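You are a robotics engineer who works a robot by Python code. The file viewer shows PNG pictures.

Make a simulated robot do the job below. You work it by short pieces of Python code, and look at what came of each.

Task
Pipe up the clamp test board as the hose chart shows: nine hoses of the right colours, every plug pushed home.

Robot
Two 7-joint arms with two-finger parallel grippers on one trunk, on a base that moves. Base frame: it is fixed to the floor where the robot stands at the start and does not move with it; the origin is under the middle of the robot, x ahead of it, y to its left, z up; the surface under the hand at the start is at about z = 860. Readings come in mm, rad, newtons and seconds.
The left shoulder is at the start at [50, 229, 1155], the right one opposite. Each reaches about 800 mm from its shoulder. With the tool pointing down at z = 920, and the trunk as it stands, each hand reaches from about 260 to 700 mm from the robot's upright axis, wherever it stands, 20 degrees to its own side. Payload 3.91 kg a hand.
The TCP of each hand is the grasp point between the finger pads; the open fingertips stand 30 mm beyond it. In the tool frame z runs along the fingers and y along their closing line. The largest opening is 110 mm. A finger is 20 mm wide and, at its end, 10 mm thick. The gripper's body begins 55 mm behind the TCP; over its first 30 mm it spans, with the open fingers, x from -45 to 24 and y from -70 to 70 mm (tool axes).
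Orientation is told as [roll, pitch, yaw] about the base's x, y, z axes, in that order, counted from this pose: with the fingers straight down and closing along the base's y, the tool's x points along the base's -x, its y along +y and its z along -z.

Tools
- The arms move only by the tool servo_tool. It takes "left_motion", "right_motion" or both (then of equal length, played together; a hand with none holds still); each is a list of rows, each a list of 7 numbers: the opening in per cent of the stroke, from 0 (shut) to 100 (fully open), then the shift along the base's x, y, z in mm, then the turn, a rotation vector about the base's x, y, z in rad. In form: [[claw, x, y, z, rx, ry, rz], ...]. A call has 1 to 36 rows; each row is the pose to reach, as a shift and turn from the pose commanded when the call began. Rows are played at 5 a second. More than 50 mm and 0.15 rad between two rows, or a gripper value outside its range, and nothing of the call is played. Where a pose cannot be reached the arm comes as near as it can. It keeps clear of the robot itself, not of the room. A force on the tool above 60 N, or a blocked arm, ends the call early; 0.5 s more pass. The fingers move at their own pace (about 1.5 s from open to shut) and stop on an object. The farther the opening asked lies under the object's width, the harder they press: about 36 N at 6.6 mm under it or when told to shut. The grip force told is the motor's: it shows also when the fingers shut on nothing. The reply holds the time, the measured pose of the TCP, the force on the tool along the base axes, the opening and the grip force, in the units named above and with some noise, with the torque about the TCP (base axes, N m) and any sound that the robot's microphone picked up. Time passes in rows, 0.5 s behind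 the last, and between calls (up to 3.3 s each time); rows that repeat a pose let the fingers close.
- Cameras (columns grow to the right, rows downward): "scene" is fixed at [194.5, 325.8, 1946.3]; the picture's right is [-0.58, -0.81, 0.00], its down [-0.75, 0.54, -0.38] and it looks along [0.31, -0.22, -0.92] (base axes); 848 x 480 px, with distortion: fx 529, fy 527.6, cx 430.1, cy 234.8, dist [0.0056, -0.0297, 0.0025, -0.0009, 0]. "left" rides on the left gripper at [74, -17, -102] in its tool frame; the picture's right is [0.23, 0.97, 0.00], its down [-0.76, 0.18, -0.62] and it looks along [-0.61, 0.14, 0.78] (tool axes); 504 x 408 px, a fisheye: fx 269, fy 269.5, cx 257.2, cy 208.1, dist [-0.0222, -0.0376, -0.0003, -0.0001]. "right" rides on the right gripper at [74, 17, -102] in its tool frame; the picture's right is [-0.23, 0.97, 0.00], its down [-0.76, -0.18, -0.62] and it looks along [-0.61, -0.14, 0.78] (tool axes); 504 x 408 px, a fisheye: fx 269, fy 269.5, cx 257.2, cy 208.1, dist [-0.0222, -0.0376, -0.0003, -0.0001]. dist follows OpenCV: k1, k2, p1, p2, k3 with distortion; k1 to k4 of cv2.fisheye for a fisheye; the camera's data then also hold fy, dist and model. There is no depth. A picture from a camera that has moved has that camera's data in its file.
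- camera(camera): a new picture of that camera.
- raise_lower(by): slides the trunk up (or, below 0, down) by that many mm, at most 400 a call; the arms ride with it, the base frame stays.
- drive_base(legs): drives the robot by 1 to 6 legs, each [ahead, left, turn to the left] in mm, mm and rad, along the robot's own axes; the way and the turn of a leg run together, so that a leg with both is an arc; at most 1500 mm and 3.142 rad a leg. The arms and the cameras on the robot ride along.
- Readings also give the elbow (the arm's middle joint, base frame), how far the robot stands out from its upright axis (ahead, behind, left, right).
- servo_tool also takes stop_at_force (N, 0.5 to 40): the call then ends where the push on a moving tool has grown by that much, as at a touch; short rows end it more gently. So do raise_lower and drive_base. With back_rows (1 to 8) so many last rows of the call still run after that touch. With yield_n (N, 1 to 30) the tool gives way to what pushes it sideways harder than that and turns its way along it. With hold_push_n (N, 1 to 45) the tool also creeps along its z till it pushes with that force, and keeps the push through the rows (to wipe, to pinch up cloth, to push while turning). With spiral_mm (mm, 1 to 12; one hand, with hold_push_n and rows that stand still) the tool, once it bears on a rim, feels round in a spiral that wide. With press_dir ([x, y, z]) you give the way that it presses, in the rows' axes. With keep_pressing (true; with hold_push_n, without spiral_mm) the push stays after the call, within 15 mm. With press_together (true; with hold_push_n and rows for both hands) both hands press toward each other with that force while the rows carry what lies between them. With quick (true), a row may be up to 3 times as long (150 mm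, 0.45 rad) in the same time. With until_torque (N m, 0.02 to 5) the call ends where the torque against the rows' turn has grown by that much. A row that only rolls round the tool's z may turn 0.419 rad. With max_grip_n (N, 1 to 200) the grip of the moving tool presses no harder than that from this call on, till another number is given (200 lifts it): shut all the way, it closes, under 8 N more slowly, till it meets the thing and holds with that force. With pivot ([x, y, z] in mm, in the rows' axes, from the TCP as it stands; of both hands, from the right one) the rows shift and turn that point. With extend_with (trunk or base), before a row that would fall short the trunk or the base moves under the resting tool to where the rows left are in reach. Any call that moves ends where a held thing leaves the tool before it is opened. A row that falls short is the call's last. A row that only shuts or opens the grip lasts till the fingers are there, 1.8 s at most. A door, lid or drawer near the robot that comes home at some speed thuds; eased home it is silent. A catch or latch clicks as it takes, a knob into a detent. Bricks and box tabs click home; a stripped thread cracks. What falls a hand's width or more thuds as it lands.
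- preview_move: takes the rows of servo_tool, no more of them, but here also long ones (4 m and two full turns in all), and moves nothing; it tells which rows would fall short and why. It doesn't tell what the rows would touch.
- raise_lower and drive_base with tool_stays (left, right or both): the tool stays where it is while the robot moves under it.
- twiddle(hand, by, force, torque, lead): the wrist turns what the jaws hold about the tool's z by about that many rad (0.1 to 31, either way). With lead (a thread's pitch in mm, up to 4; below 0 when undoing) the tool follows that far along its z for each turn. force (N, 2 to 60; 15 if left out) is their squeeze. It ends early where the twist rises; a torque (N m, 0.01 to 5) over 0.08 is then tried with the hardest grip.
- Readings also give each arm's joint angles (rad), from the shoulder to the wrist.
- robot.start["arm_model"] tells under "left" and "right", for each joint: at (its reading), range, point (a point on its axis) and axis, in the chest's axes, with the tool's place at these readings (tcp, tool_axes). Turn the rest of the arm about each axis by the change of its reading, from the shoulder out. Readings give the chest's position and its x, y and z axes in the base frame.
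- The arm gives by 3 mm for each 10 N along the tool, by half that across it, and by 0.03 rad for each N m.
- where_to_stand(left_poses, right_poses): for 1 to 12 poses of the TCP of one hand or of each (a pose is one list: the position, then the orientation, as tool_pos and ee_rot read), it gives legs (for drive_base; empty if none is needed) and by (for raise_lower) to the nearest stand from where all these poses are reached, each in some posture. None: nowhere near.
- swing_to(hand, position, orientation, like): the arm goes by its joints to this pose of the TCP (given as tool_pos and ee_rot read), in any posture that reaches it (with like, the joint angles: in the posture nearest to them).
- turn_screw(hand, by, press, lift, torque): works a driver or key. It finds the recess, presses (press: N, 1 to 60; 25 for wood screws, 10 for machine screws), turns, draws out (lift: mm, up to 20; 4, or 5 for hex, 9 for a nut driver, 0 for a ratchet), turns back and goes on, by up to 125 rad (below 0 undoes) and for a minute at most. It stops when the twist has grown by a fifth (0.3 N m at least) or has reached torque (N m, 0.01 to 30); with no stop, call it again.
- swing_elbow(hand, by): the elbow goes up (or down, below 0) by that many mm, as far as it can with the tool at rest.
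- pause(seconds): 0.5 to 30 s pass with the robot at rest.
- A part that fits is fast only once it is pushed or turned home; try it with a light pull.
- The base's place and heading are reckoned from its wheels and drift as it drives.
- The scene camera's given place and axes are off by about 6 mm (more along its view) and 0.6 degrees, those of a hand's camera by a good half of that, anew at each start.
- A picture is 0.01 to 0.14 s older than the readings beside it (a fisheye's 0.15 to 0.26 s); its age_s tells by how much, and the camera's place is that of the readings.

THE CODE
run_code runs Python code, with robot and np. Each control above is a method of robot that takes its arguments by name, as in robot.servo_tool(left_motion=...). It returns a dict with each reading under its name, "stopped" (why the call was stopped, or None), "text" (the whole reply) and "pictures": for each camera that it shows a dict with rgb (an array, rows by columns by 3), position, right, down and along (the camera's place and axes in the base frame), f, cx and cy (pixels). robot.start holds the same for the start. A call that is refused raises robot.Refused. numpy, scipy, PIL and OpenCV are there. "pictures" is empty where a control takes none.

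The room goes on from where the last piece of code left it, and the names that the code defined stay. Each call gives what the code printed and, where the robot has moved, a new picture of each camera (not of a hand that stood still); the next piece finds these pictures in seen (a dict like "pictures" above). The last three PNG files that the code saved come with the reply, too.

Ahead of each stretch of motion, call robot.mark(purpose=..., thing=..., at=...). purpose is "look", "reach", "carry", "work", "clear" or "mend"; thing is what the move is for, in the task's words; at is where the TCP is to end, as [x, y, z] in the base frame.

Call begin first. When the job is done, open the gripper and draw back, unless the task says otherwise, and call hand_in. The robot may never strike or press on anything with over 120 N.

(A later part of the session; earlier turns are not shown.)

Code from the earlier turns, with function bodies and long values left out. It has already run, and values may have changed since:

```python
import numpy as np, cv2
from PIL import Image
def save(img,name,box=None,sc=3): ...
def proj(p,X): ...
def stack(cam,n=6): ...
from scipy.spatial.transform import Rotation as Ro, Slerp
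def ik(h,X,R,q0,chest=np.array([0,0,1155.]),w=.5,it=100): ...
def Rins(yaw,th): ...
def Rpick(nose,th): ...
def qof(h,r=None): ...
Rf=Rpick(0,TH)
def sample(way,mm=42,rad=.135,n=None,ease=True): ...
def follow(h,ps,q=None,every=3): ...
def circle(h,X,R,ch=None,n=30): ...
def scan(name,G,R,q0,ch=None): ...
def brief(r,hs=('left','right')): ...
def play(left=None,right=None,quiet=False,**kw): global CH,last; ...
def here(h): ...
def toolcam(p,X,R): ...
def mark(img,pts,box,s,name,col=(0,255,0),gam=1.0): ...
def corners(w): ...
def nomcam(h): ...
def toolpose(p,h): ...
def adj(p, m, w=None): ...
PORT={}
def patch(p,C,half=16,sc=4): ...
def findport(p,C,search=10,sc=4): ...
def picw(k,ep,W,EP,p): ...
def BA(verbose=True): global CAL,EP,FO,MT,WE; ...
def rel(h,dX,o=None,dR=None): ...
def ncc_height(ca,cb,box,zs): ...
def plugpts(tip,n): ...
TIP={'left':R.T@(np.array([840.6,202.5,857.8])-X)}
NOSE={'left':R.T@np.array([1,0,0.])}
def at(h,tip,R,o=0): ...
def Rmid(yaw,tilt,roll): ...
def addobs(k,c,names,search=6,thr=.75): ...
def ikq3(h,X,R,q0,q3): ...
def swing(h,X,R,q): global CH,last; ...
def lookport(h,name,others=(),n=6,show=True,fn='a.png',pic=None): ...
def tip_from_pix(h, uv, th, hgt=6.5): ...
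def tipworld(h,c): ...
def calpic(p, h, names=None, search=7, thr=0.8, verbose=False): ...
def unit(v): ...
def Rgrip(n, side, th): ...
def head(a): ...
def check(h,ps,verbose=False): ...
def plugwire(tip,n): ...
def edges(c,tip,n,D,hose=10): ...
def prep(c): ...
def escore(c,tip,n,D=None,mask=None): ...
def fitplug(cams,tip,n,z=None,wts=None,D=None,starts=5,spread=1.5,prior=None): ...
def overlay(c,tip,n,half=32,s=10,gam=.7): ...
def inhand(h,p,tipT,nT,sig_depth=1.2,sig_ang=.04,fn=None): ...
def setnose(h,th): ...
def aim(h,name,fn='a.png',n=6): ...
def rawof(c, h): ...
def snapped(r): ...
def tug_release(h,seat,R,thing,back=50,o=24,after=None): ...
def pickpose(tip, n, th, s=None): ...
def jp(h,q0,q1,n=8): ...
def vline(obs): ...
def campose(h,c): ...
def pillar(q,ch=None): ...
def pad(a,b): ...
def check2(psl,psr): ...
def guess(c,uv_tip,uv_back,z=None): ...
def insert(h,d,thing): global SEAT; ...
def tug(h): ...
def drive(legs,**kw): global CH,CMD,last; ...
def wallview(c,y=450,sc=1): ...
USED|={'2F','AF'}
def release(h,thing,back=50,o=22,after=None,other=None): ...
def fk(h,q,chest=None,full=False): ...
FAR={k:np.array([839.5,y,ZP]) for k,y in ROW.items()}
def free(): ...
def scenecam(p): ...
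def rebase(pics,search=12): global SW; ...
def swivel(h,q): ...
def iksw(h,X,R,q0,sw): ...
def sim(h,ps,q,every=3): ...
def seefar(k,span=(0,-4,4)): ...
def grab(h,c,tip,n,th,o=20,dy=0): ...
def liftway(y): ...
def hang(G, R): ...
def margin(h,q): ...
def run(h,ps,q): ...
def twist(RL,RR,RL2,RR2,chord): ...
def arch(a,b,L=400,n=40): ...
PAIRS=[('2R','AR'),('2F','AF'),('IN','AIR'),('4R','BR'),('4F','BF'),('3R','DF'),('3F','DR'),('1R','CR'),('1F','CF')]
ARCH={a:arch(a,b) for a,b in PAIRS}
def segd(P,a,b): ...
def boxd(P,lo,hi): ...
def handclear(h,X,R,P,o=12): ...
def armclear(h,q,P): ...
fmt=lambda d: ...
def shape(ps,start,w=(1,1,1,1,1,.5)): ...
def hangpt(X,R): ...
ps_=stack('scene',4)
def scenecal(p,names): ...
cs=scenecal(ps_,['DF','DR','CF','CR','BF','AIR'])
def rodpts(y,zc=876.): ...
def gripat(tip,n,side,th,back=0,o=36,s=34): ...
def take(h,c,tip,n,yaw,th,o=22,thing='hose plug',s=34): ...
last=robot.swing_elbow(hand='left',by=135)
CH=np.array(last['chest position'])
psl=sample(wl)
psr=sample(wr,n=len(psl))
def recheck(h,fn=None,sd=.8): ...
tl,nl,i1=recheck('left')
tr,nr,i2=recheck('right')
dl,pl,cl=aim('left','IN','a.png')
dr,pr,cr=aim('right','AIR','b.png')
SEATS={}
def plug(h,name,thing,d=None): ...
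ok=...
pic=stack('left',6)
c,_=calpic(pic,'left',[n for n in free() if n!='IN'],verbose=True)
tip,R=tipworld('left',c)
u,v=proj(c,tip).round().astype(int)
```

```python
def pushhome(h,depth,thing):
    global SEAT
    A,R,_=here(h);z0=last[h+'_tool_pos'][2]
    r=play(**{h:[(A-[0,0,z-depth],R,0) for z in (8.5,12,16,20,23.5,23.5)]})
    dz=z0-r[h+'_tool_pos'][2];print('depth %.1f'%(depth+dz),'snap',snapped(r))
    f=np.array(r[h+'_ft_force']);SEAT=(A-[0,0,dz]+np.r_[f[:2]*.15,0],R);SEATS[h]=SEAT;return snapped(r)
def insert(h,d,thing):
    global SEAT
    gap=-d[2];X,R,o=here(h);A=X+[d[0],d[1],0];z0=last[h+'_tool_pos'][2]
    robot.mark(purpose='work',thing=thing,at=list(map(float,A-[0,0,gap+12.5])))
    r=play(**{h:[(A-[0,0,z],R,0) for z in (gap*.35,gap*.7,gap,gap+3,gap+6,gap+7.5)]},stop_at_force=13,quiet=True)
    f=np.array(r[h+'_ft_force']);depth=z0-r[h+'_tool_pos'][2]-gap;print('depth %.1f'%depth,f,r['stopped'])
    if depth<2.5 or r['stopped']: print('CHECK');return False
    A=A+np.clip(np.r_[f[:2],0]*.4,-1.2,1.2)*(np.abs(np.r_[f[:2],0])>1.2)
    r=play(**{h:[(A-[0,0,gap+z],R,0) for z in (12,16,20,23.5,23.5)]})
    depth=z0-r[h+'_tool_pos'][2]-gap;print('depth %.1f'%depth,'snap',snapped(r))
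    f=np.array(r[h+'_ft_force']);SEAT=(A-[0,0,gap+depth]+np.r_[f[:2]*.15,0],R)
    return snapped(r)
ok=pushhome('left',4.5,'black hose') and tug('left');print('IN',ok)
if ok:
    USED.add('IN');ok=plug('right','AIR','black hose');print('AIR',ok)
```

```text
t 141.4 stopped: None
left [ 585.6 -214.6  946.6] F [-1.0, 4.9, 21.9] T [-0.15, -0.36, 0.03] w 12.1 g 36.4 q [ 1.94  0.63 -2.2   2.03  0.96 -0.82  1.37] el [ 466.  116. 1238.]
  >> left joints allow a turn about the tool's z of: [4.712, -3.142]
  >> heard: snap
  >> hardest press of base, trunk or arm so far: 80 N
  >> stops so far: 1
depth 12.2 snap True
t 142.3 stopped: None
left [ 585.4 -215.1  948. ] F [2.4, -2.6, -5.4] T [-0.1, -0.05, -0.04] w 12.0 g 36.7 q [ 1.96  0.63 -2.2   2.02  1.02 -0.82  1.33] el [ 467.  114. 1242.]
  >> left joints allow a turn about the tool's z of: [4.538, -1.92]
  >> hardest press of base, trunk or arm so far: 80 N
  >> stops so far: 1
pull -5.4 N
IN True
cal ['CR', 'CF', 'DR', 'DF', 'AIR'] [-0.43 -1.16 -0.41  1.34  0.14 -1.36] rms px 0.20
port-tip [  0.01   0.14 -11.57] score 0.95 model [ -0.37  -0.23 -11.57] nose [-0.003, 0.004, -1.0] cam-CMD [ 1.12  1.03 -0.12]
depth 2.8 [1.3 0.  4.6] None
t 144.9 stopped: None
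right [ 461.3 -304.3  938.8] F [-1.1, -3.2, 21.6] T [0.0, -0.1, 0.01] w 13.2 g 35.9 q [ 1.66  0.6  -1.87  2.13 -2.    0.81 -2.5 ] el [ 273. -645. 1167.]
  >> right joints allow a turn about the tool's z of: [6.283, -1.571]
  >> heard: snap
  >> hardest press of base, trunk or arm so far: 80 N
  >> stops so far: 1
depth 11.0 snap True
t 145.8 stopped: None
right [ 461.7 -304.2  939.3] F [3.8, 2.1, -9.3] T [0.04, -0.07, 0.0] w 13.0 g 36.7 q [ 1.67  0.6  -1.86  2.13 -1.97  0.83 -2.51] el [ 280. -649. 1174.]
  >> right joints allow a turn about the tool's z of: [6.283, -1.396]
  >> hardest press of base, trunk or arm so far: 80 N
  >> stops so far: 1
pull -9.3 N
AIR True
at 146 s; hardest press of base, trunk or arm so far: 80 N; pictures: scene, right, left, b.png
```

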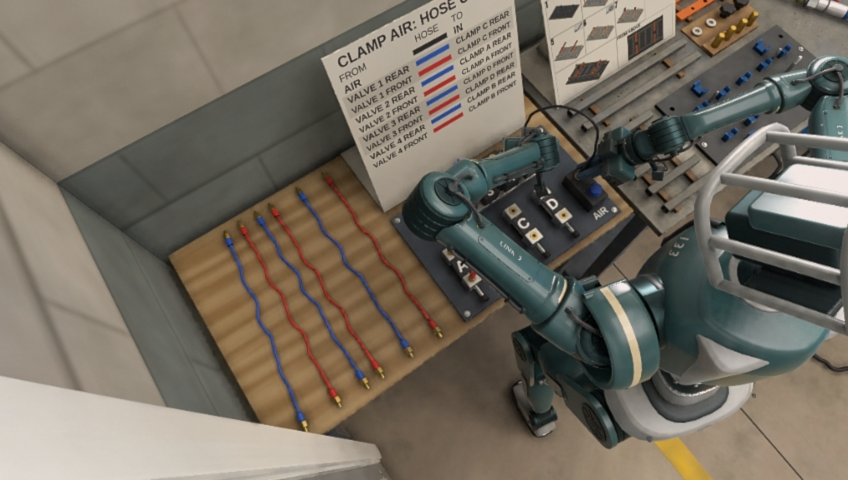

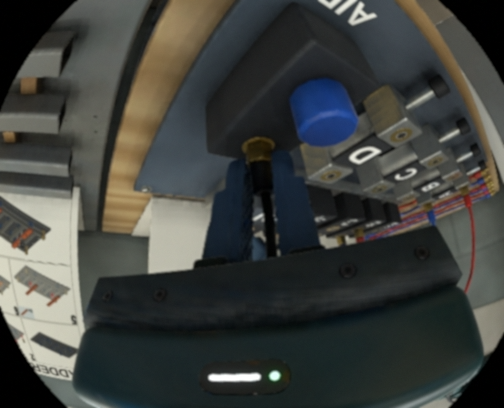

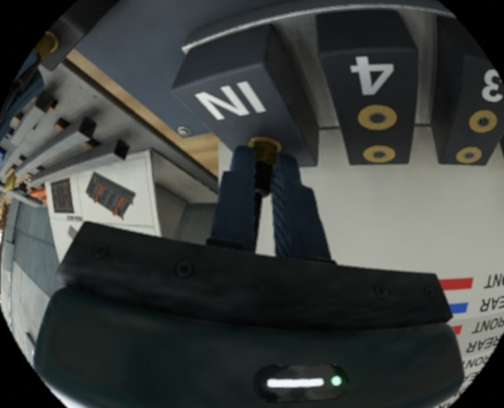

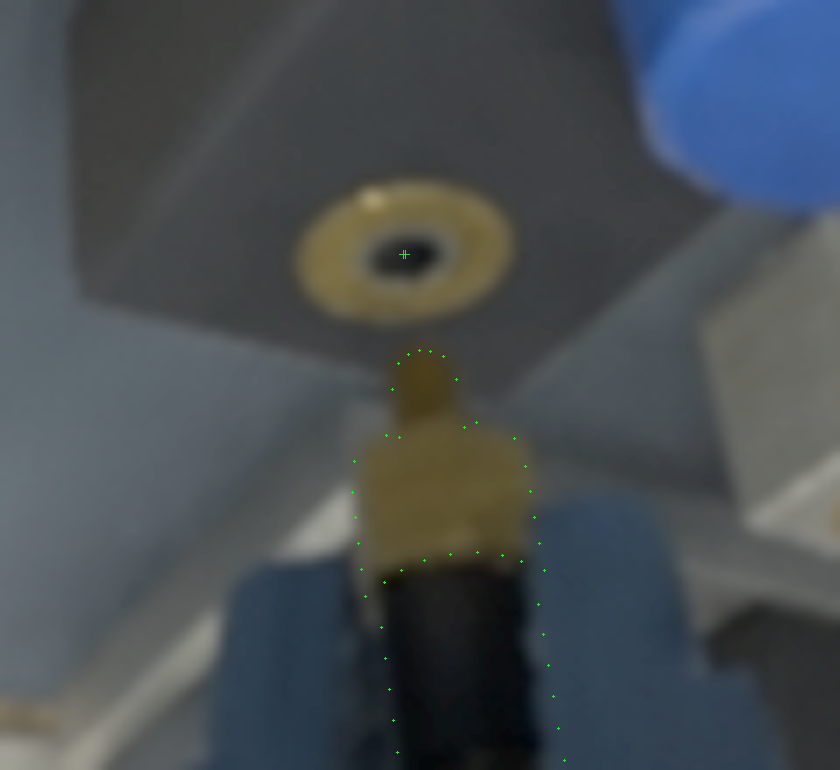

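```python
import itertools
TIPS={'left':np.array([13.5,0,52.]),'right':np.array([16.5,0,50.])};THS={'left':35,'right':32}
def pen(h,port,yaw,a):
    R=Rins(yaw,THS[h]);X=PORT[port]-[0,0,12]-R@TIPS[h];P=ARCH[a];worst=0
    T=(P-X)@R;cy=-17 if h=='left' else 17
    for back in (0,25,50):
        T2=T+[0,0,back]
        d=np.min([boxd(T2,[-10,-22,-55],[10,22,30]),boxd(T2,[-45,-58,-90],[24,58,-55]),segd(T2,np.array([0,0,-100.]),np.array([0,0,-190.]))-40,segd(T2,np.array([30,cy,-125.]),np.array([80,cy,-108.]))-20],0)-3
        w=np.interp(P[:,2],[930,980,1060],[4,2,1]);worst=max(worst,(-d*w).max())
    return worst
YL=list(range(-100,31,10));YR=list(range(-10,81,10))
REM=PAIRS[3:];PEN={}
for v,cpt in REM:
    for h,port,Y in (('left',v,YL),('right',cpt,YR)):
        for a in ARCH:
            if a!=v: PEN[h,port,a]=np.array([pen(h,port,y,a) for y in Y])
def cost(h,port,S):
    c=np.sqrt(sum(PEN[h,port,a]**2 for a in S));i=c.argmin();return c[i],(YL if h=='left' else YR)[i],c
res=[]
for od in itertools.permutations(REM):
    S=['2R','2F','IN'];tot=0;det=[]
    for v,cp in od:
        a,b=cost('left',v,S),cost('right',cp,S);tot+=a[0]**2+b[0]**2;det.append('%s L%d:%.0f R%d:%.0f'%(v,a[1],a[0],b[1],b[0]));S.append(v)
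    res.append((tot**.5,det))
res.sort(key=lambda t:t[0])
for t,d in res[:14]: print('%.0f'%t,d)
print([ (round(t),d) for t,d in res if [x[:2] for x in d]==['4R','4F','3R','3F','1R','1F']])
```

```text
36 ['4R L-50:0 R0:0', '3F L30:0 R-10:0', '3R L10:31 R-10:0', '4F L-20:19 R-10:0', '1R L-100:0 R0:2', '1F L-100:0 R-10:0']
36 ['4R L-50:0 R0:0', '3R L10:5 R-10:0', '3F L20:17 R60:25', '4F L-20:19 R-10:0', '1R L-100:0 R0:2', '1F L-100:0 R-10:0']
37 ['4R L-50:0 R0:0', '3R L10:5 R-10:0', '4F L-40:14 R-10:0', '3F L10:22 R60:25', '1R L-100:0 R0:2', '1F L-100:0 R-10:0']
39 ['4R L-50:0 R0:0', '3F L30:0 R-10:0', '4F L-20:11 R-10:0', '3R L-100:37 R-10:0', '1R L-100:0 R0:2', '1F L-100:0 R-10:0']
40 ['3R L0:0 R-10:0', '3F L-10:1 R60:25', '4R L30:25 R0:0', '4F L-20:19 R-10:0', '1R L-100:0 R0:2', '1F L-100:0 R-10:0']
40 ['3F L-10:0 R-10:0', '4R L-10:18 R0:0', '3R L10:31 R-10:0', '4F L-20:19 R-10:0', '1R L-100:0 R0:2', '1F L-100:0 R-10:0']
41 ['3R L0:0 R-10:0', '4R L20:19 R0:0', '3F L20:17 R60:25', '4F L-20:19 R-10:0', '1R L-100:0 R0:2', '1F L-100:0 R-10:0']
41 ['4R L-50:0 R0:0', '4F L-10:0 R-10:0', '3F L10:17 R-10:0', '3R L-100:37 R-10:0', '1R L-100:0 R0:2', '1F L-100:0 R-10:0']
41 ['3R L0:0 R-10:0', '4R L20:19 R0:0', '4F L-40:14 R-10:0', '3F L10:22 R60:25', '1R L-100:0 R0:2', '1F L-100:0 R-10:0']
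42 ['3F L-10:0 R-10:0', '3R L0:29 R-10:0', '4R L30:25 R0:0', '4F L-20:19 R-10:0', '1R L-100:0 R0:2', '1F L-100:0 R-10:0']
42 ['4R L-50:0 R0:0', '3F L30:0 R-10:0', '3R L10:31 R-10:0', '1R L-100:0 R-10:0', '4F L-10:29 R-10:0', '1F L-100:0 R-10:0']
42 ['4R L-50:0 R0:0', '3F L30:0 R-10:0', '3R L10:31 R-10:0', '1R L-100:0 R-10:0', '1F L-100:0 R-10:0', '4F L-10:29 R-10:0']
42 ['4R L-50:0 R0:0', '3R L10:5 R-10:0', '3F L20:17 R60:25', '1R L-100:0 R-10:0', '4F L-10:29 R-10:0', '1F L-100:0 R-10:0']
42 ['4R L-50:0 R0:0', '3R L10:5 R-10:0', '3F L20:17 R60:25', '1R L-100:0 R-10:0', '1F L-100:0 R-10:0', '4F L-10:29 R-10:0']
[(48, ['4R L-50:0 R0:0', '4F L-10:0 R-10:0', '3R L10:34 R-10:0', '3F L10:22 R60:25', '1R L-100:0 R0:2', '1F L-100:0 R-10:0'])]
at 146 s; hardest press of base, trunk or arm so far: 80 N; pictures: none, as the robot has not moved
```

```python
def pen(h,port,yaw,a,backs=(0,25,50,80,110,150)):
    R=Rins(yaw,THS[h]);X=PORT[port]-[0,0,12]-R@TIPS[h];P=ARCH[a];worst=0
    T=(P-X)@R;cy=-17 if h=='left' else 17
    for back in backs:
        T2=T+[0,0,back]
        d=np.min([boxd(T2,[-10,-22,-55],[10,22,30]),boxd(T2,[-45,-58,-90],[24,58,-55]),segd(T2,np.array([0,0,-100.]),np.array([0,0,-190.]))-40,segd(T2,np.array([30,cy,-125.]),np.array([80,cy,-108.]))-20],0)-3
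        worst=max(worst,(-d).max())
    return worst
def sidepen(h,port,yaw,a):
    # how far the hose must give sideways to let the hand's swept body by
    R=Rins(yaw,THS[h]);X=PORT[port]-[0,0,12]-R@TIPS[h];T=(ARCH[a]-X)@R
    hw=np.where(T[:,2]>-55,22,60);inn=(T[:,2]<30)&(T[:,0]>np.where(T[:,2]>-55,-12,-47))&(T[:,0]<np.where(T[:,2]>-55,12,np.where(T[:,2]>-88,27,100)))
    hw=np.where((T[:,0]>27),38,hw)
    if not inn.any(): return 0
    y=T[inn,1];w=hw[inn]
    return max(0,min((w-y).max(),(w+y).max()))
for od in (['4R','3R','4F','3F','1R','1F'],['4R','4F','3R','3F'],['3R','3F','4R','4F'],['3R','4R','3F','4F']):
    S=['2R','2F','IN'];print(od)
    for v in od:
        cp=dict(PAIRS)[v]
        print('  L',v,' '.join('%d:%s'%(y,'/'.join('%s%.0f'%(a,sidepen('left',v,y,a)) for a in S if sidepen('left',v,y,a)>3) or '-') for y in (YL if v[0]=='1' else YL[4:])))
        print('     R',cp,' '.join('%d:%s'%(y,'/'.join('%s%.0f'%(a,sidepen('right',cp,y,a)) for a in S if sidepen('right',cp,y,a)>3) or '-') for y in YR[1:8]))
        S.append(v)
```

```text
['4R', '3R', '4F', '3F', '1R', '1F']
  L 4R -60:2R31/2F67 -50:2F30 -40:- -30:- -20:- -10:- 0:- 10:- 20:IN5 30:IN16
     R BR 0:- 10:- 20:- 30:- 40:- 50:- 60:-
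  L 3R -60:2R70/2F59 -50:2R45/2F71/4R12 -40:2R22/2F50/4R28 -30:2R8/2F26/4R48 -20:2F15/4R69 -10:2F5/4R69 0:4R82 10:4R109 20:4R108 30:4R106
     R DF 0:- 10:- 20:- 30:- 40:- 50:- 60:-
  L 4F -60:2R3/2F49/4R68/3R106 -50:2F10/4R46/3R106 -40:4R30/3R105 -30:4R18/3R91 -20:4R3/3R63 -10:3R71 0:3R74 10:3R59 20:3R38 30:3R21
     R BF 0:- 10:- 20:- 30:- 40:- 50:- 60:-
  L 3F -60:2R47/2F88/4R27 -50:2R23/2F58/4R37 -40:2F33/4R51/4F10 -30:2F10/4R62/4F29 -20:4R51/4F49 -10:4R41/4F71 0:4R31/3R15/4F101 10:4R15/3R27/4F108 20:3R38/4F103 30:4R91/3R50/4F101
     R DR 0:3R57 10:3R45 20:3R34 30:3R25 40:IN5/3R20 50:IN19/3R16 60:IN34/3R10
  L 1R -100:- -90:- -80:- -70:- -60:- -50:- -40:2R7 -30:2R22 -20:2R42/2F11 -10:2R63/2F35 0:2R82/2F64 10:2R81/2F98/4R11/4F3 20:2R113/2F100/4R30/4F37 30:2R110/2F91/4R54/4F70
     R CR 0:- 10:3R5 20:3R14 30:3R23 40:3R38 50:3R53/3F6 60:3R68/3F19
  L 1F -100:- -90:- -80:- -70:- -60:2R6 -50:2R18 -40:2R27 -30:2R41/2F7 -20:2R58/2F27 -10:2R63/2F49 0:2R53/2F72/4R3 10:2R43/2F97/4R15/4F8 20:2R33/2F108/4R33/4F38 30:2R91/2F105/4R47/4F67/1R15
     R CF 0:- 10:- 20:- 30:- 40:- 50:3R4 60:3R14
['4R', '4F', '3R', '3F']
  L 4R -60:2R31/2F67 -50:2F30 -40:- -30:- -20:- -10:- 0:- 10:- 20:IN5 30:IN16
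     R BR 0:- 10:- 20:- 30:- 40:- 50:- 60:-
  L 4F -60:2R3/2F49/4R68 -50:2F10/4R46 -40:4R30 -30:4R18 -20:4R3 -10:- 0:- 10:- 20:- 30:-
     R BF 0:- 10:- 20:- 30:- 40:- 50:- 60:-
  L 3R -60:2R70/2F59 -50:2R45/2F71/4R12 -40:2R22/2F50/4R28 -30:2R8/2F26/4R48/4F8 -20:2F15/4R69/4F31 -10:2F5/4R69/4F58 0:4R82/4F93 10:4R109/4F106 20:4R108/4F97 30:4R106/4F89
     R DF 0:- 10:- 20:- 30:- 40:- 50:- 60:-
  L 3F -60:2R47/2F88/4R27 -50:2R23/2F58/4R37 -40:2F33/4R51/4F10 -30:2F10/4R62/4F29 -20:4R51/4F49 -10:4R41/4F71 0:4R31/4F101/3R15 10:4R15/4F108/3R27 20:4F103/3R38 30:4R91/4F101/3R50
     R DR 0:3R57 10:3R45 20:3R34 30:3R25 40:IN5/3R20 50:IN19/3R16 60:IN34/3R10
['3R', '3F', '4R', '4F']
  L 3R -60:2R70/2F59 -50:2R45/2F71 -40:2R22/2F50 -30:2R8/2F26 -20:2F15 -10:2F5 0:- 10:- 20:- 30:-
     R DF 0:- 10:- 20:- 30:- 40:- 50:- 60:-
  L 3F -60:2R47/2F88 -50:2R23/2F58 -40:2F33 -30:2F10 -20:- -10:- 0:3R15 10:3R27 20:3R38 30:3R50
     R DR 0:3R57 10:3R45 20:3R34 30:3R25 40:IN5/3R20 50:IN19/3R16 60:IN34/3R10
  L 4R -60:2R31/2F67/3R79/3F62 -50:2F30/3R88/3F74 -40:3R92/3F85 -30:3R99/3F96 -20:3R102/3F106 -10:3R106/3F114 0:3R72/3F99 10:3R45/3F75 20:IN5/3R23/3F53 30:IN16/3R5/3F31
     R BR 0:- 10:- 20:- 30:- 40:- 50:- 60:3R10
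  L 4F -60:2R3/2F49/3R106/3F92/4R68 -50:2F10/3R106/3F100/4R46 -40:3R105/3F107/4R30 -30:3R91/3F112/4R18 -20:3R63/3F116/4R3 -10:3R71/3F81 0:3R74/3F82 10:3R59/3F57 20:3R38/3F69 30:3R21/3F53
     R BF 0:- 10:- 20:- 30:- 40:- 50:- 60:-
['3R', '4R', '3F', '4F']
  L 3R -60:2R70/2F59 -50:2R45/2F71 -40:2R22/2F50 -30:2R8/2F26 -20:2F15 -10:2F5 0:- 10:- 20:- 30:-
     R DF 0:- 10:- 20:- 30:- 40:- 50:- 60:-
  L 4R -60:2R31/2F67/3R79 -50:2F30/3R88 -40:3R92 -30:3R99 -20:3R102 -10:3R106 0:3R72 10:3R45 20:IN5/3R23 30:IN16/3R5
     R BR 0:- 10:- 20:- 30:- 40:- 50:- 60:3R10
  L 3F -60:2R47/2F88/4R27 -50:2R23/2F58/4R37 -40:2F33/4R51 -30:2F10/4R62 -20:4R51 -10:4R41 0:3R15/4R31 10:3R27/4R15 20:3R38 30:3R50/4R91
     R DR 0:3R57 10:3R45 20:3R34 30:3R25 40:IN5/3R20 50:IN19/3R16 60:IN34/3R10
  L 4F -60:2R3/2F49/3R106/4R68/3F92 -50:2F10/3R106/4R46/3F100 -40:3R105/4R30/3F107 -30:3R91/4R18/3F112 -20:3R63/4R3/3F116 -10:3R71/3F81 0:3R74/3F82 10:3R59/3F57 20:3R38/3F69 30:3R21/3F53
     R BF 0:- 10:- 20:- 30:- 40:- 50:- 60:-
at 146 s; hardest press of base, trunk or arm so far: 80 N; pictures: none, as the robot has not moved
```

```python
def allP(): return np.vstack([ARCH[a] for a in ARCH if a in USED])
def trace(h,ps,q,every=2,P=None):
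    P=allP() if P is None else P
    for i,(X,R,o) in enumerate(ps):
        q0=q;q,e=ik(h,X,R,q,CH);d=armclear(h,q,P);k=min(d,key=d.get);m=margin(h,q)
        if i%every==0 or i==len(ps)-1 or e>1: print(' ',i,X.round(),q,'e%.0f m%.2f dq%.2f'%(e,m.min(),np.abs(q-q0).max()),'el',fk(h,q,CH,True)[2][3].round(),k,round(d[k]-3))
    return q
def hoverpose(k,n=[1,0,0.],o=20):
    X,R=pickpose(FAR[k],np.array(n),35);return (X+[-8,0,42],R,o)
print(Ro.from_matrix(Rf@Rpick(0,35).T).magnitude(),Ro.from_matrix(Rmid(0,55,-180)@Rpick(0,35).T).magnitude())
def backway(h,o=22,back=55):
    seat,R=SEATS[h];seat=seat+[0,0,1];return [(seat,R,o),(seat-R[:,2]*back,R,o)]
def farway(k,o=20):
    y=FAR[k][1];return [(np.array([590,min(y-90,150),1185.]),Rmid(-10,48,-55),o),(np.array([690,y-5,1075.]),Rmid(0,54,-125),o),hoverpose(k)]
seat,R=SEATS['left']
wl=backway('left')+[(np.array([530,-170,1100.]),Rins(-35,38),22),(np.array([535,-60,1185.]),Rmid(-28,42,-12),22)]+farway(4)
psl=[wl[0]]*2+sample(wl,mm=45);print(len(psl));q=trace('left',psl,qof('left'))
def carryway(y,Rc,G=(377,-157),start=None):
    R1=Rmid(-55,54,-83);s=start or here('left');up=(s[0]+[-8,0,35],s[1],0)
    return [s,up,at('left',[780,y-3,1010],Rmid(0,56,-150)),at('left',[680,y-15,1150],Rmid(-15,56,-115)),hang([440,y-50,900],Rmid(-40,55,-90)),hang([375,min(120,y-75),918],R1),hang([350,55,918],R1),hang([358,-60,918],Rc),hang([G[0],G[1],905],Rc),hang([G[0],G[1],852],Rc)]
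Xp,Rp=pickpose(FAR[4],np.array([1,0,0.]),35);q,_=ik('left',Xp,Rp,q,CH)
Rc=Rmid(-80,50,-75);w=carryway(241,Rc,start=(Xp,Rp,0));ps=shape(sample(w,mm=47,rad=.14,ease=False),w[0]);print(len(ps));q=trace('left',ps,q)
R2=Rins(-35,35);w2=[w[-1],at('left',PORT['4R']+[-8,0,90],R2),at('left',PORT['4R']-[0,0,12],R2)];q=trace('left',sample(w2),q,4)
print(twist(Rc,Rins(60,32),R2,Rins(20,32),-45))
```

```text
0.0 2.172549955321472e-16
31
  0 [ 585. -213.  948.] [ 1.95  0.63 -2.2   2.03  1.   -0.83  1.35] e0 m0.37 dq0.03 el [ 468.  115. 1239.] fing -5
  2 [ 571. -204.  968.] [ 2.01  0.67 -2.19  2.11  1.04 -0.86  1.34] e0 m0.38 dq0.07 el [ 459.  129. 1251.] fing 9
  4 [ 539. -184. 1048.] [ 2.23  0.79 -2.12  2.26  1.26 -0.96  1.24] e0 m0.26 dq0.12 el [ 424.  168. 1286.] body 42
  6 [ 530. -152. 1128.] [ 2.42  0.93 -2.03  2.28  1.51 -1.08  1.02] e0 m0.24 dq0.14 el [ 384.  210. 1298.] fing 70
  8 [ 534.  -82. 1181.] [ 2.56  1.16 -1.99  2.27  1.63 -1.24  0.71] e0 m0.25 dq0.16 el [ 341.  262. 1267.] fing 90
  10 [ 545.    5. 1185.] [ 2.62  1.42 -1.99  2.26  1.59 -1.4   0.3 ] e0 m0.25 dq0.22 el [ 304.  301. 1204.] fing 61
  12 [ 566.   91. 1185.] [ 2.64  1.63 -1.97  2.17  1.5  -1.49 -0.16] e0 m0.32 dq0.23 el [ 276.  315. 1151.] fing 93
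  14 [ 594.  156. 1185.] [ 2.63  1.72 -1.96  2.05  1.39 -1.47 -0.59] e0 m0.33 dq0.19 el [ 262.  318. 1127.] body 137
  16 [ 617.  187. 1172.] [ 2.6   1.73 -1.98  1.97  1.34 -1.4  -0.93] e0 m0.37 dq0.17 el [ 260.  318. 1123.] body 143
  18 [ 640.  211. 1145.] [ 2.55  1.75 -2.04  1.9   1.27 -1.28 -1.24] e0 m0.42 dq0.15 el [ 255.  319. 1117.] body 158
  20 [ 664.  228. 1112.] [ 2.49  1.76 -2.11  1.85  1.2  -1.12 -1.51] e0 m0.45 dq0.13 el [ 252.  319. 1114.] body 180
  22 [ 689.  236. 1077.] [ 2.43  1.74 -2.2   1.79  1.14 -0.93 -1.73] e0 m0.36 dq0.10 el [ 255.  319. 1119.] body 185
  24 [ 714.  238. 1041.] [ 2.35  1.66 -2.3   1.7   1.12 -0.75 -1.93] e0 m0.26 dq0.10 el [ 270.  317. 1136.] body 179
  26 [740. 240. 999.] [ 2.25  1.53 -2.41  1.58  1.09 -0.53 -2.08] e0 m0.16 dq0.11 el [ 296.  309. 1158.] neck 180
  28 [766. 241. 953.] [ 2.07  1.37 -2.48  1.42  1.01 -0.3  -2.12] e0 m0.09 dq0.11 el [ 336.  289. 1175.] fore 181
  30 [784. 241. 919.] [ 1.87  1.26 -2.43  1.29  0.87 -0.18 -2.07] e0 m0.13 dq0.06 el [ 366.  271. 1171.] fore 176
28
  0 [790. 241. 885.] [ 1.61  1.23 -2.21  1.2   0.72 -0.15 -1.94] e0 m0.36 dq0.05 el [ 377.  263. 1146.] up 167
  2 [780. 240. 917.] [ 1.78  1.3  -2.29  1.32  0.87 -0.22 -2.04] e0 m0.27 dq0.09 el [ 358.  277. 1161.] fore 176
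  4 [758. 236. 971.] [ 1.95  1.45 -2.24  1.49  1.03 -0.4  -2.14] e0 m0.33 dq0.11 el [ 319.  299. 1162.] fore 179
  6 [ 724.  232. 1037.] [ 2.09  1.61 -2.1   1.66  1.18 -0.65 -2.14] e0 m0.47 dq0.13 el [ 277.  315. 1147.] body 176
  8 [ 679.  229. 1106.] [ 2.21  1.74 -1.92  1.77  1.36 -0.93 -2.09] e0 m0.64 dq0.14 el [ 247.  322. 1128.] body 181
  10 [ 630.  225. 1181.] [ 2.34  1.77 -1.73  1.78  1.57 -1.23 -2.04] e0 m0.63 dq0.15 el [ 241.  322. 1122.] body 216
  12 [ 578.  213. 1250.] [ 2.45  1.72 -1.58  1.72  1.77 -1.51 -1.93] e0 m0.49 dq0.14 el [ 252.  321. 1133.] up 215
  14 [ 527.  177. 1295.] [ 2.52  1.65 -1.49  1.71  1.96 -1.69 -1.77] e0 m0.32 dq0.10 el [ 264.  319. 1150.] up 214
  16 [ 483.  112. 1313.] [ 2.55  1.61 -1.45  1.84  2.13 -1.68 -1.56] e0 m0.32 dq0.10 el [ 271.  317. 1162.] up 213
  18 [ 459.   28. 1316.] [ 2.53  1.5  -1.47  1.97  2.24 -1.55 -1.42] e0 m0.43 dq0.08 el [ 289.  309. 1189.] fing 198
  20 [ 454.  -61. 1313.] [ 2.47  1.31 -1.5   2.01  2.3  -1.37 -1.35] e0 m0.50 dq0.10 el [ 323.  286. 1232.] fing 209
  22 [ 461. -139. 1296.] [ 2.38  1.12 -1.54  2.01  2.29 -1.19 -1.33] e0 m0.50 dq0.09 el [ 359.  252. 1264.] up 202
  24 [ 467. -185. 1272.] [ 2.32  1.02 -1.58  2.03  2.23 -1.06 -1.3 ] e0 m0.48 dq0.06 el [ 380.  228. 1275.] fing 166
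  26 [ 471. -198. 1250.] [ 2.29  1.   -1.61  2.07  2.18 -1.   -1.28] e0 m0.45 dq0.03 el [ 386.  223. 1274.] fing 142
  27 [ 471. -198. 1246.] [ 2.28  1.01 -1.62  2.08  2.17 -0.99 -1.28] e0 m0.44 dq0.01 el [ 386.  224. 1272.] fing 138
  0 [ 478. -195. 1246.] [ 2.3   1.02 -1.64  2.07  2.15 -0.98 -1.21] e0 m0.44 dq0.07 el [ 384.  226. 1272.] fing 137
  4 [ 521. -176. 1226.] [ 2.35  1.05 -1.78  2.09  1.95 -0.93 -0.68] e0 m0.42 dq0.14 el [ 375.  235. 1271.] fing 120
  8 [ 555. -162. 1178.] [ 2.35  1.04 -1.92  2.13  1.71 -0.91 -0.08] e0 m0.39 dq0.15 el [ 378.  232. 1271.] fing 87
  12 [ 581. -154. 1109.] [ 2.27  0.97 -2.04  2.13  1.48 -0.93  0.53] e0 m0.38 dq0.15 el [ 397.  214. 1270.] fing 54
  16 [ 599. -152. 1002.] [ 2.06  0.88 -2.14  2.09  1.22 -0.87  1.01] e0 m0.42 dq0.13 el [ 431.  188. 1242.] body 32
  18 [ 602. -152.  949.] [ 1.93  0.86 -2.17  2.06  1.04 -0.81  1.11] e0 m0.39 dq0.05 el [ 443.  180. 1218.] fore 17
86.73483060701925
at 146 s; hardest press of base, trunk or arm so far: 80 N; pictures: none, as the robot has not moved
```

```python
def hoverpose(k,n=[1,0,0.],o=20):
    X,R=pickpose(FAR[k],np.array(n),35);return (X+[-8,5,42],R,o)
G0=np.array([375,-160,859.])
def waitpose(G,yaw,th=32,o=36):
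    Xg,Rg,_=gripat(G,[0,0,-1.],head(yaw),th);return (Xg-head(yaw)*52+[0,0,33],Rg,o)
wl=backway('left')+[(np.array([530,-170,1100.]),Rins(-35,38),22),(np.array([535,-60,1190.]),Rmid(-28,42,-12),22)]+farway(4)
psl=[wl[0]]*2+sample(wl,mm=45)+[wl[-1]]
wr=backway('right')+[(np.array([395,-295,990.]),Rins(55,32),28),waitpose(G0,62)]
psr=[wr[0]]*2+sample(wr,mm=22);trace('right',psr,qof('right'))
ok=check('left',psl)&check('right',psr)&check2(psl,psr)
def go(psl,psr,marks):
    # marks: [(first row, purpose, thing, hand)]
    a,b=pad(psl,psr) if psl and psr else (psl,psr);n=len(a or b);cuts=[m[0] for m in marks]+[n]
    for m,i,j in zip(marks,cuts,cuts[1:]):
        robot.mark(purpose=m[1],thing=m[2],at=list(map(float,(a if m[3]=='left' else b)[j-1][0])))
        r=play(a[i:j] if a else None,b[i:j] if b and i<len(psr) else None,quiet=j<n)
        if r['stopped']: brief(r);break
    return r
if ok:
    r=go(psl,psr,[(0,'clear','black hose','left'),(5,'reach','blue hose','left')])
    c,t,n=seefar(4)
```

```text
0 [ 461. -306.  941.] [ 1.67  0.6  -1.86  2.13 -1.97  0.83 -2.51] e0 m0.38 dq0.01 el [ 277. -649. 1174.] fing -9
  2 [ 459. -312.  951.] [ 1.69  0.63 -1.86  2.15 -1.93  0.83 -2.54] e0 m0.37 dq0.04 el [ 271. -654. 1180.] fing -4
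  4 [ 445. -326.  985.] [ 1.77  0.71 -1.82  2.22 -1.82  0.87 -2.58] e0 m0.30 dq0.05 el [ 249. -669. 1198.] fing 10
  6 [ 410. -309.  990.] [ 1.79  0.71 -1.81  2.3  -1.79  0.88 -2.62] e0 m0.21 dq0.04 el [ 249. -668. 1203.] fing 25
  8 [ 382. -281.  988.] [ 1.79  0.64 -1.8   2.36 -1.82  0.89 -2.56] e0 m0.15 dq0.06 el [ 266. -654. 1205.] body 39
  10 [ 361. -251.  972.] [ 1.74  0.53 -1.8   2.39 -1.94  0.91 -2.44] e0 m0.12 dq0.07 el [ 291. -632. 1195.] body 55
  12 [ 346. -222.  949.] [ 1.66  0.41 -1.83  2.38 -2.07  0.93 -2.35] e0 m0.13 dq0.06 el [ 317. -604. 1175.] body 78
  13 [ 345. -217.  944.] [ 1.65  0.39 -1.83  2.37 -2.09  0.93 -2.33] e0 m0.14 dq0.02 el [ 321. -598. 1171.] body 82
left 32 rows; err 0.0 pillar 128 elbow z min 1114 end q [ 1.88  1.26 -2.44  1.28  0.92 -0.17 -2.11] el [ 366.  271. 1171.] | every row is in reach
right 14 rows; err 0.0 pillar 1000000000 elbow z min 1171 end q [ 1.65  0.39 -1.83  2.37 -2.09  0.93 -2.33] el [ 321. -598. 1171.] | every row is in reach
32 every row is in reach
t 153.1 stopped: None
left [784.5 244.7 920.2] F [-0.6, 1.1, 1.3] T [-0.01, -0.01, 0.0] w 20.2 g 0.0 q [ 1.79  1.3  -2.27  1.29  0.99 -0.23 -2.25] el [ 358.  274. 1157.]
right [ 344.1 -217.3  944. ] F [-0.7, 0.4, 0.3] T [0.01, -0.01, 0.02] w 35.3 g 0.0 q [ 1.69  0.38 -1.83  2.38 -2.05  0.92 -2.33] el [ 319. -594. 1175.]
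  >> left joints allow a turn about the tool's z of: [1.222, -5.585]
  >> right joints allow a turn about the tool's z of: [6.283, -1.92]
  >> hardest press of base, trunk or arm so far: 80 N
  >> stops so far: 1
plug [842.02 240.93 858.  ] [1.0, 0.001, 0.0] score 61 vs [-0.25 -0.17  0.  ]
at 153 s; hardest press of base, trunk or arm so far: 80 N; pictures: scene, right, left, b.png
```

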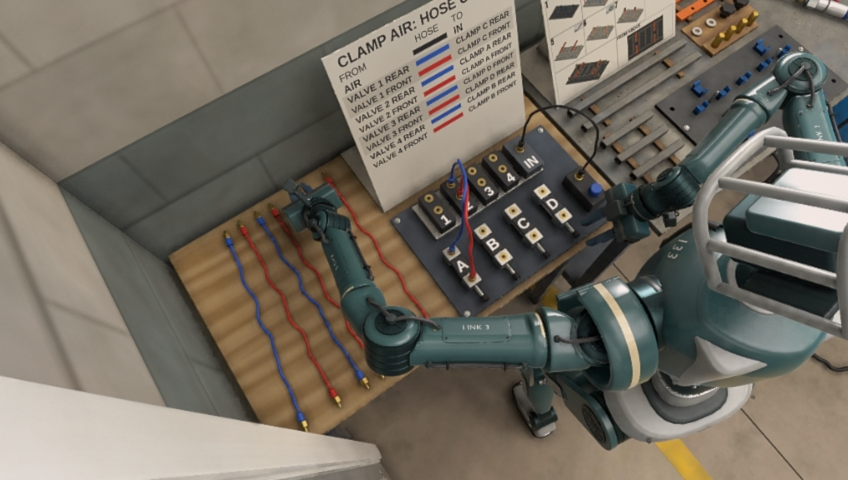

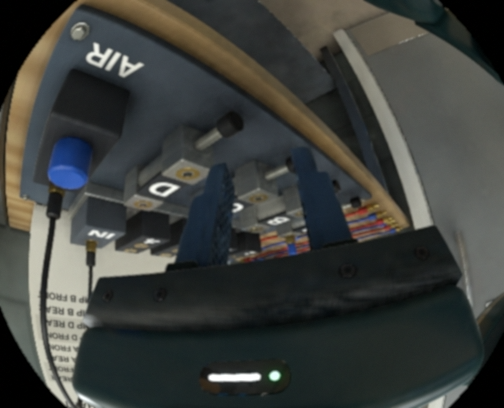

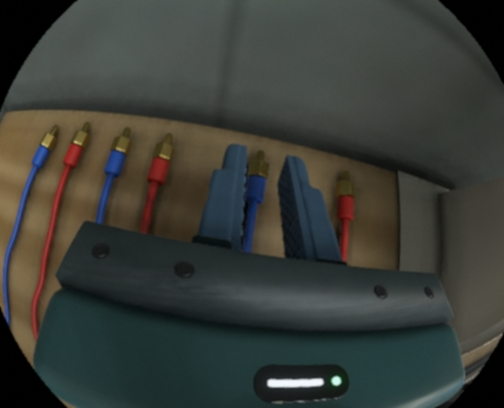

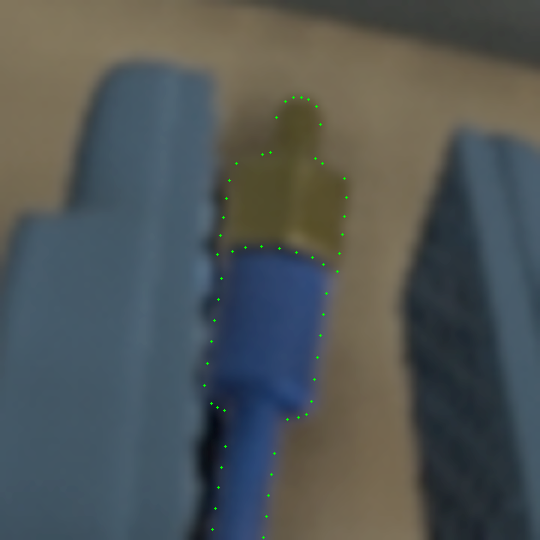

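```python
robot.mark(purpose='reach',thing='blue hose',at=list(map(float,pickpose(t,n,35)[0])))
pic=grab('left',c,t,n,35,20);print(TIP['left'])
```

```text
move [  8.69  -3.5  -42.83] turn [ 0.07  0.32 -0.25]
None [791.9, 242.2, 876.2] [-0.4, -0.1, 0.6]
t 156.3 stopped: None
left [791.1 244.  876. ] F [0.4, -0.6, 1.7] T [-0.01, -0.08, 0.0] w 11.8 g 36.2 q [ 1.6   1.23 -2.18  1.19  0.86 -0.14 -2.09] el [ 375.  264. 1133.]
  >> left joints allow a turn about the tool's z of: [1.92, -6.283]
  >> hardest press of base, trunk or arm so far: 80 N
  >> stops so far: 1
corner z 851.4
in hand [13.97 -0.48 52.16] angle 35.0 ny 0.011 shift [ 0.7  -0.48  0.45] score 31.7
[13.97 -0.1  52.16]
at 156 s; hardest press of base, trunk or arm so far: 80 N; pictures: scene, left, a.png
```

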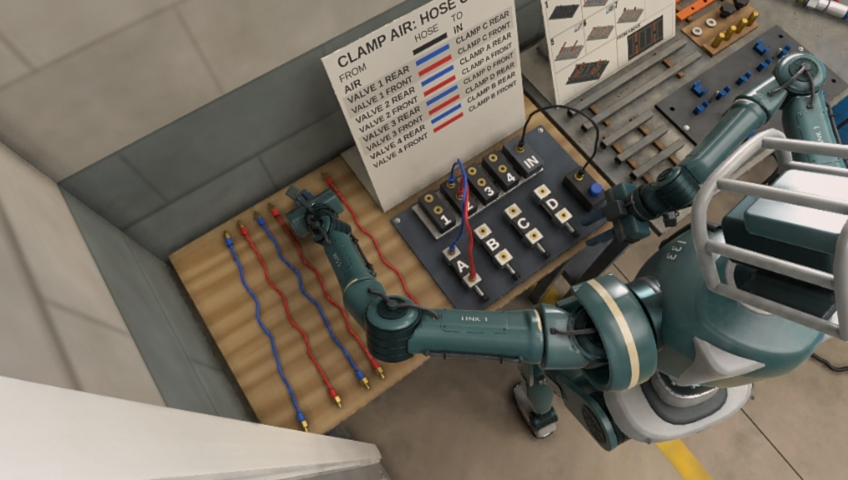

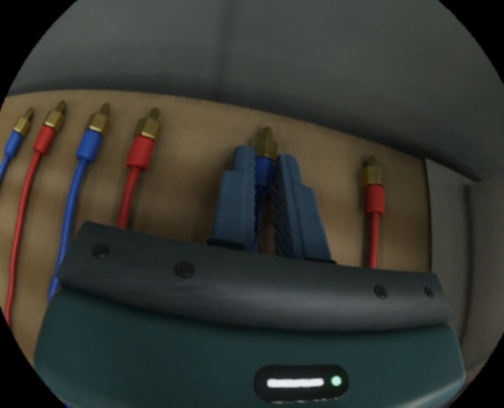

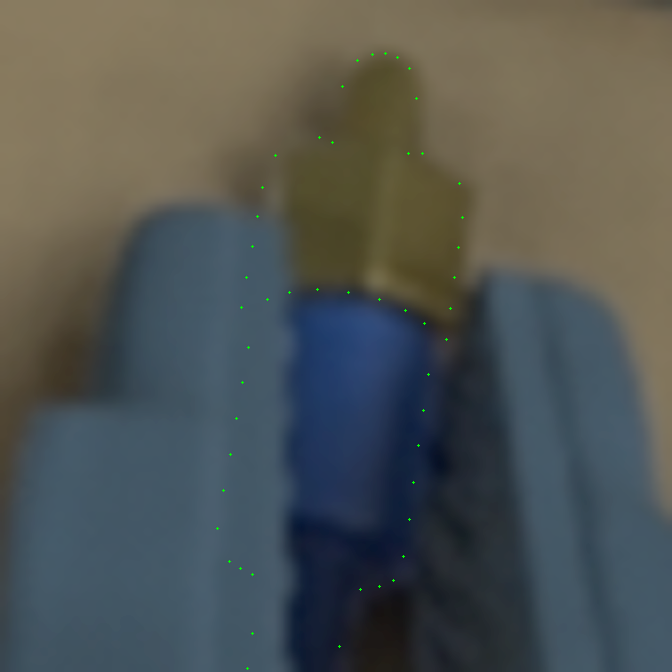

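```python
Rc=Rmid(-80,50,-75);w=carryway(241,Rc,G=(382,-152));psl=shape(sample(w,mm=47,rad=.14,ease=False),w[0])
for X,R,o in psl[10:]: print(hangpt(X,R).round(),end=' ')
print()
if check('left',psl):
    robot.mark(purpose='carry',thing='blue hose',at=list(map(float,psl[-1][0])))
    r=play(psl+[psl[-1]])
def lookfree():
    global ps_,pr,cs,cr
    a=robot.camera(camera='right')['pictures']['right'];ps_=stack('scene',4);pr=stack('right',5)
    cs=scenecal(ps_,[n for n in ('DF','DR','CF','CR','BF','BR') if n not in USED] or ['3R']);cr,_=calpic(pr,'right',free(),verbose=True)
    save(np.hstack([a['rgb'][70:270,180:360],pr['rgb'][70:270,180:360]]),'a.png',None,4)
    save((255*(ps_['rgb']/255.)**.7).astype(np.uint8),'b.png',(525,190,615,280),8)
lookfree()
```

```text
[542. 186. 768.] [513. 186. 807.] [483. 184. 842.] [454. 177. 871.] [426. 164. 893.] [402. 143. 907.] [382. 114. 914.] [367.  81. 917.] [358.  45. 918.] [354.   8. 918.] [356. -30. 917.] [362. -67. 914.] [368. -97. 902.] [ 373. -121.  889.] [ 378. -139.  877.] [ 381. -149.  866.] [ 382. -152.  856.] [ 382. -152.  852.] 
left 28 rows; err 0.0 pillar 125 elbow z min 1116 end q [ 2.27  1.01 -1.57  2.03  2.18 -1.04 -1.3 ] el [ 387.  223. 1259.] | every row is in reach
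t 162.2 stopped: None
left [ 475.1 -194.1 1247.2] F [0.2, -0.7, -1.2] T [-0.02, -0.02, 0.0] w 11.8 g 36.1 q [ 2.22  1.   -1.51  2.03  2.15 -1.06 -1.27] el [ 394.  220. 1254.]
  >> left joints allow a turn about the tool's z of: [1.745, -4.712]
  >> hardest press of base, trunk or arm so far: 80 N
  >> stops so far: 1
scene shift [0. 0. 0.] 6
cal ['CF', 'DR', 'DF'] [ 0.18 -0.04  0.38  0.32 -0.7  -0.62] rms px 0.06
at 164 s; hardest press of base, trunk or arm so far: 80 N; pictures: scene, left, a.png, b.png
```

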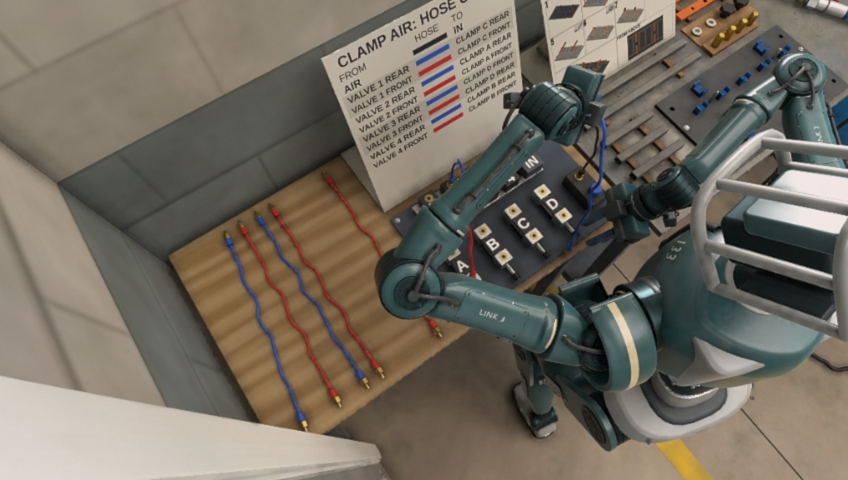

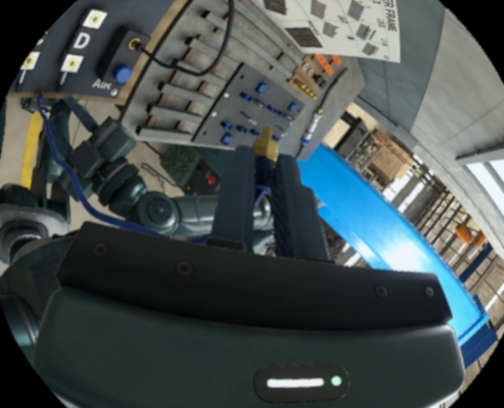

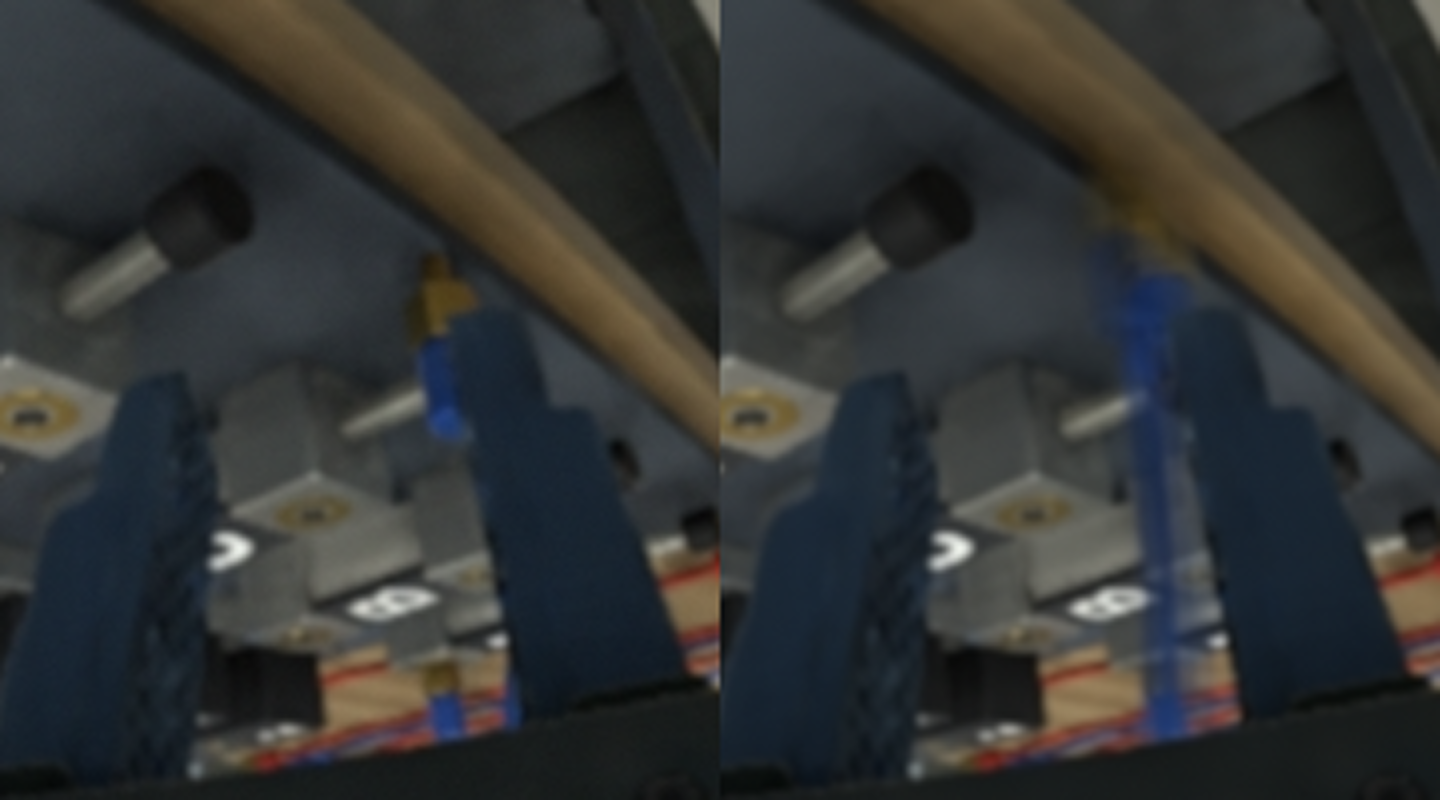

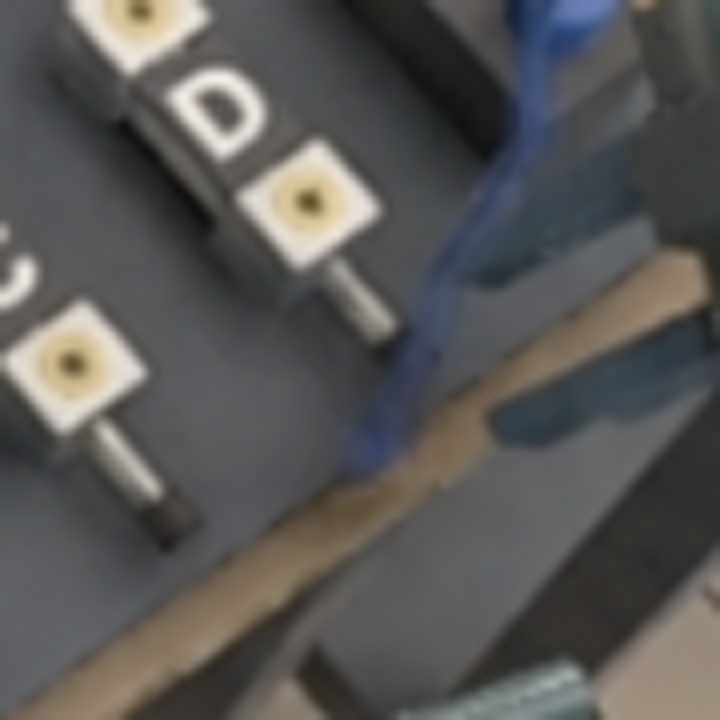

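```python
seq=[robot.camera(camera='right')['pictures']['right'] for i in range(8)]
save(np.vstack([np.hstack([i['rgb'][90:210,250:330] for i in seq[k:k+4]]) for k in (0,4)]),'a.png',None,5)
sq=[robot.camera(camera='scene')['pictures']['scene'] for i in range(8)]
save(np.vstack([np.hstack([(255*(i['rgb'][230:270,550:590]/255.)**.7).astype(np.uint8) for i in sq[k:k+4]]) for k in (0,4)]),'b.png',None,10)
def bluepts(p,box,col='b'):
    im=p['rgb'][box[1]:box[3],box[0]:box[2]].astype(float)
    m=(im[...,2]-im[...,0]>55) if col=='b' else (im[...,0]-im[...,1]>55)
    return m
for i in seq:
    c=dict(cr);c['rgb']=i['rgb'];c.pop('_prep',None)
print([k for k in cr.keys()])
```

```text
['position', 'right', 'down', 'along', 'f', 'cx', 'cy', 'fy', 'dist', 'model', 'age_s', 'rgb']
at 172 s; hardest press of base, trunk or arm so far: 80 N; pictures: a.png, b.png
```

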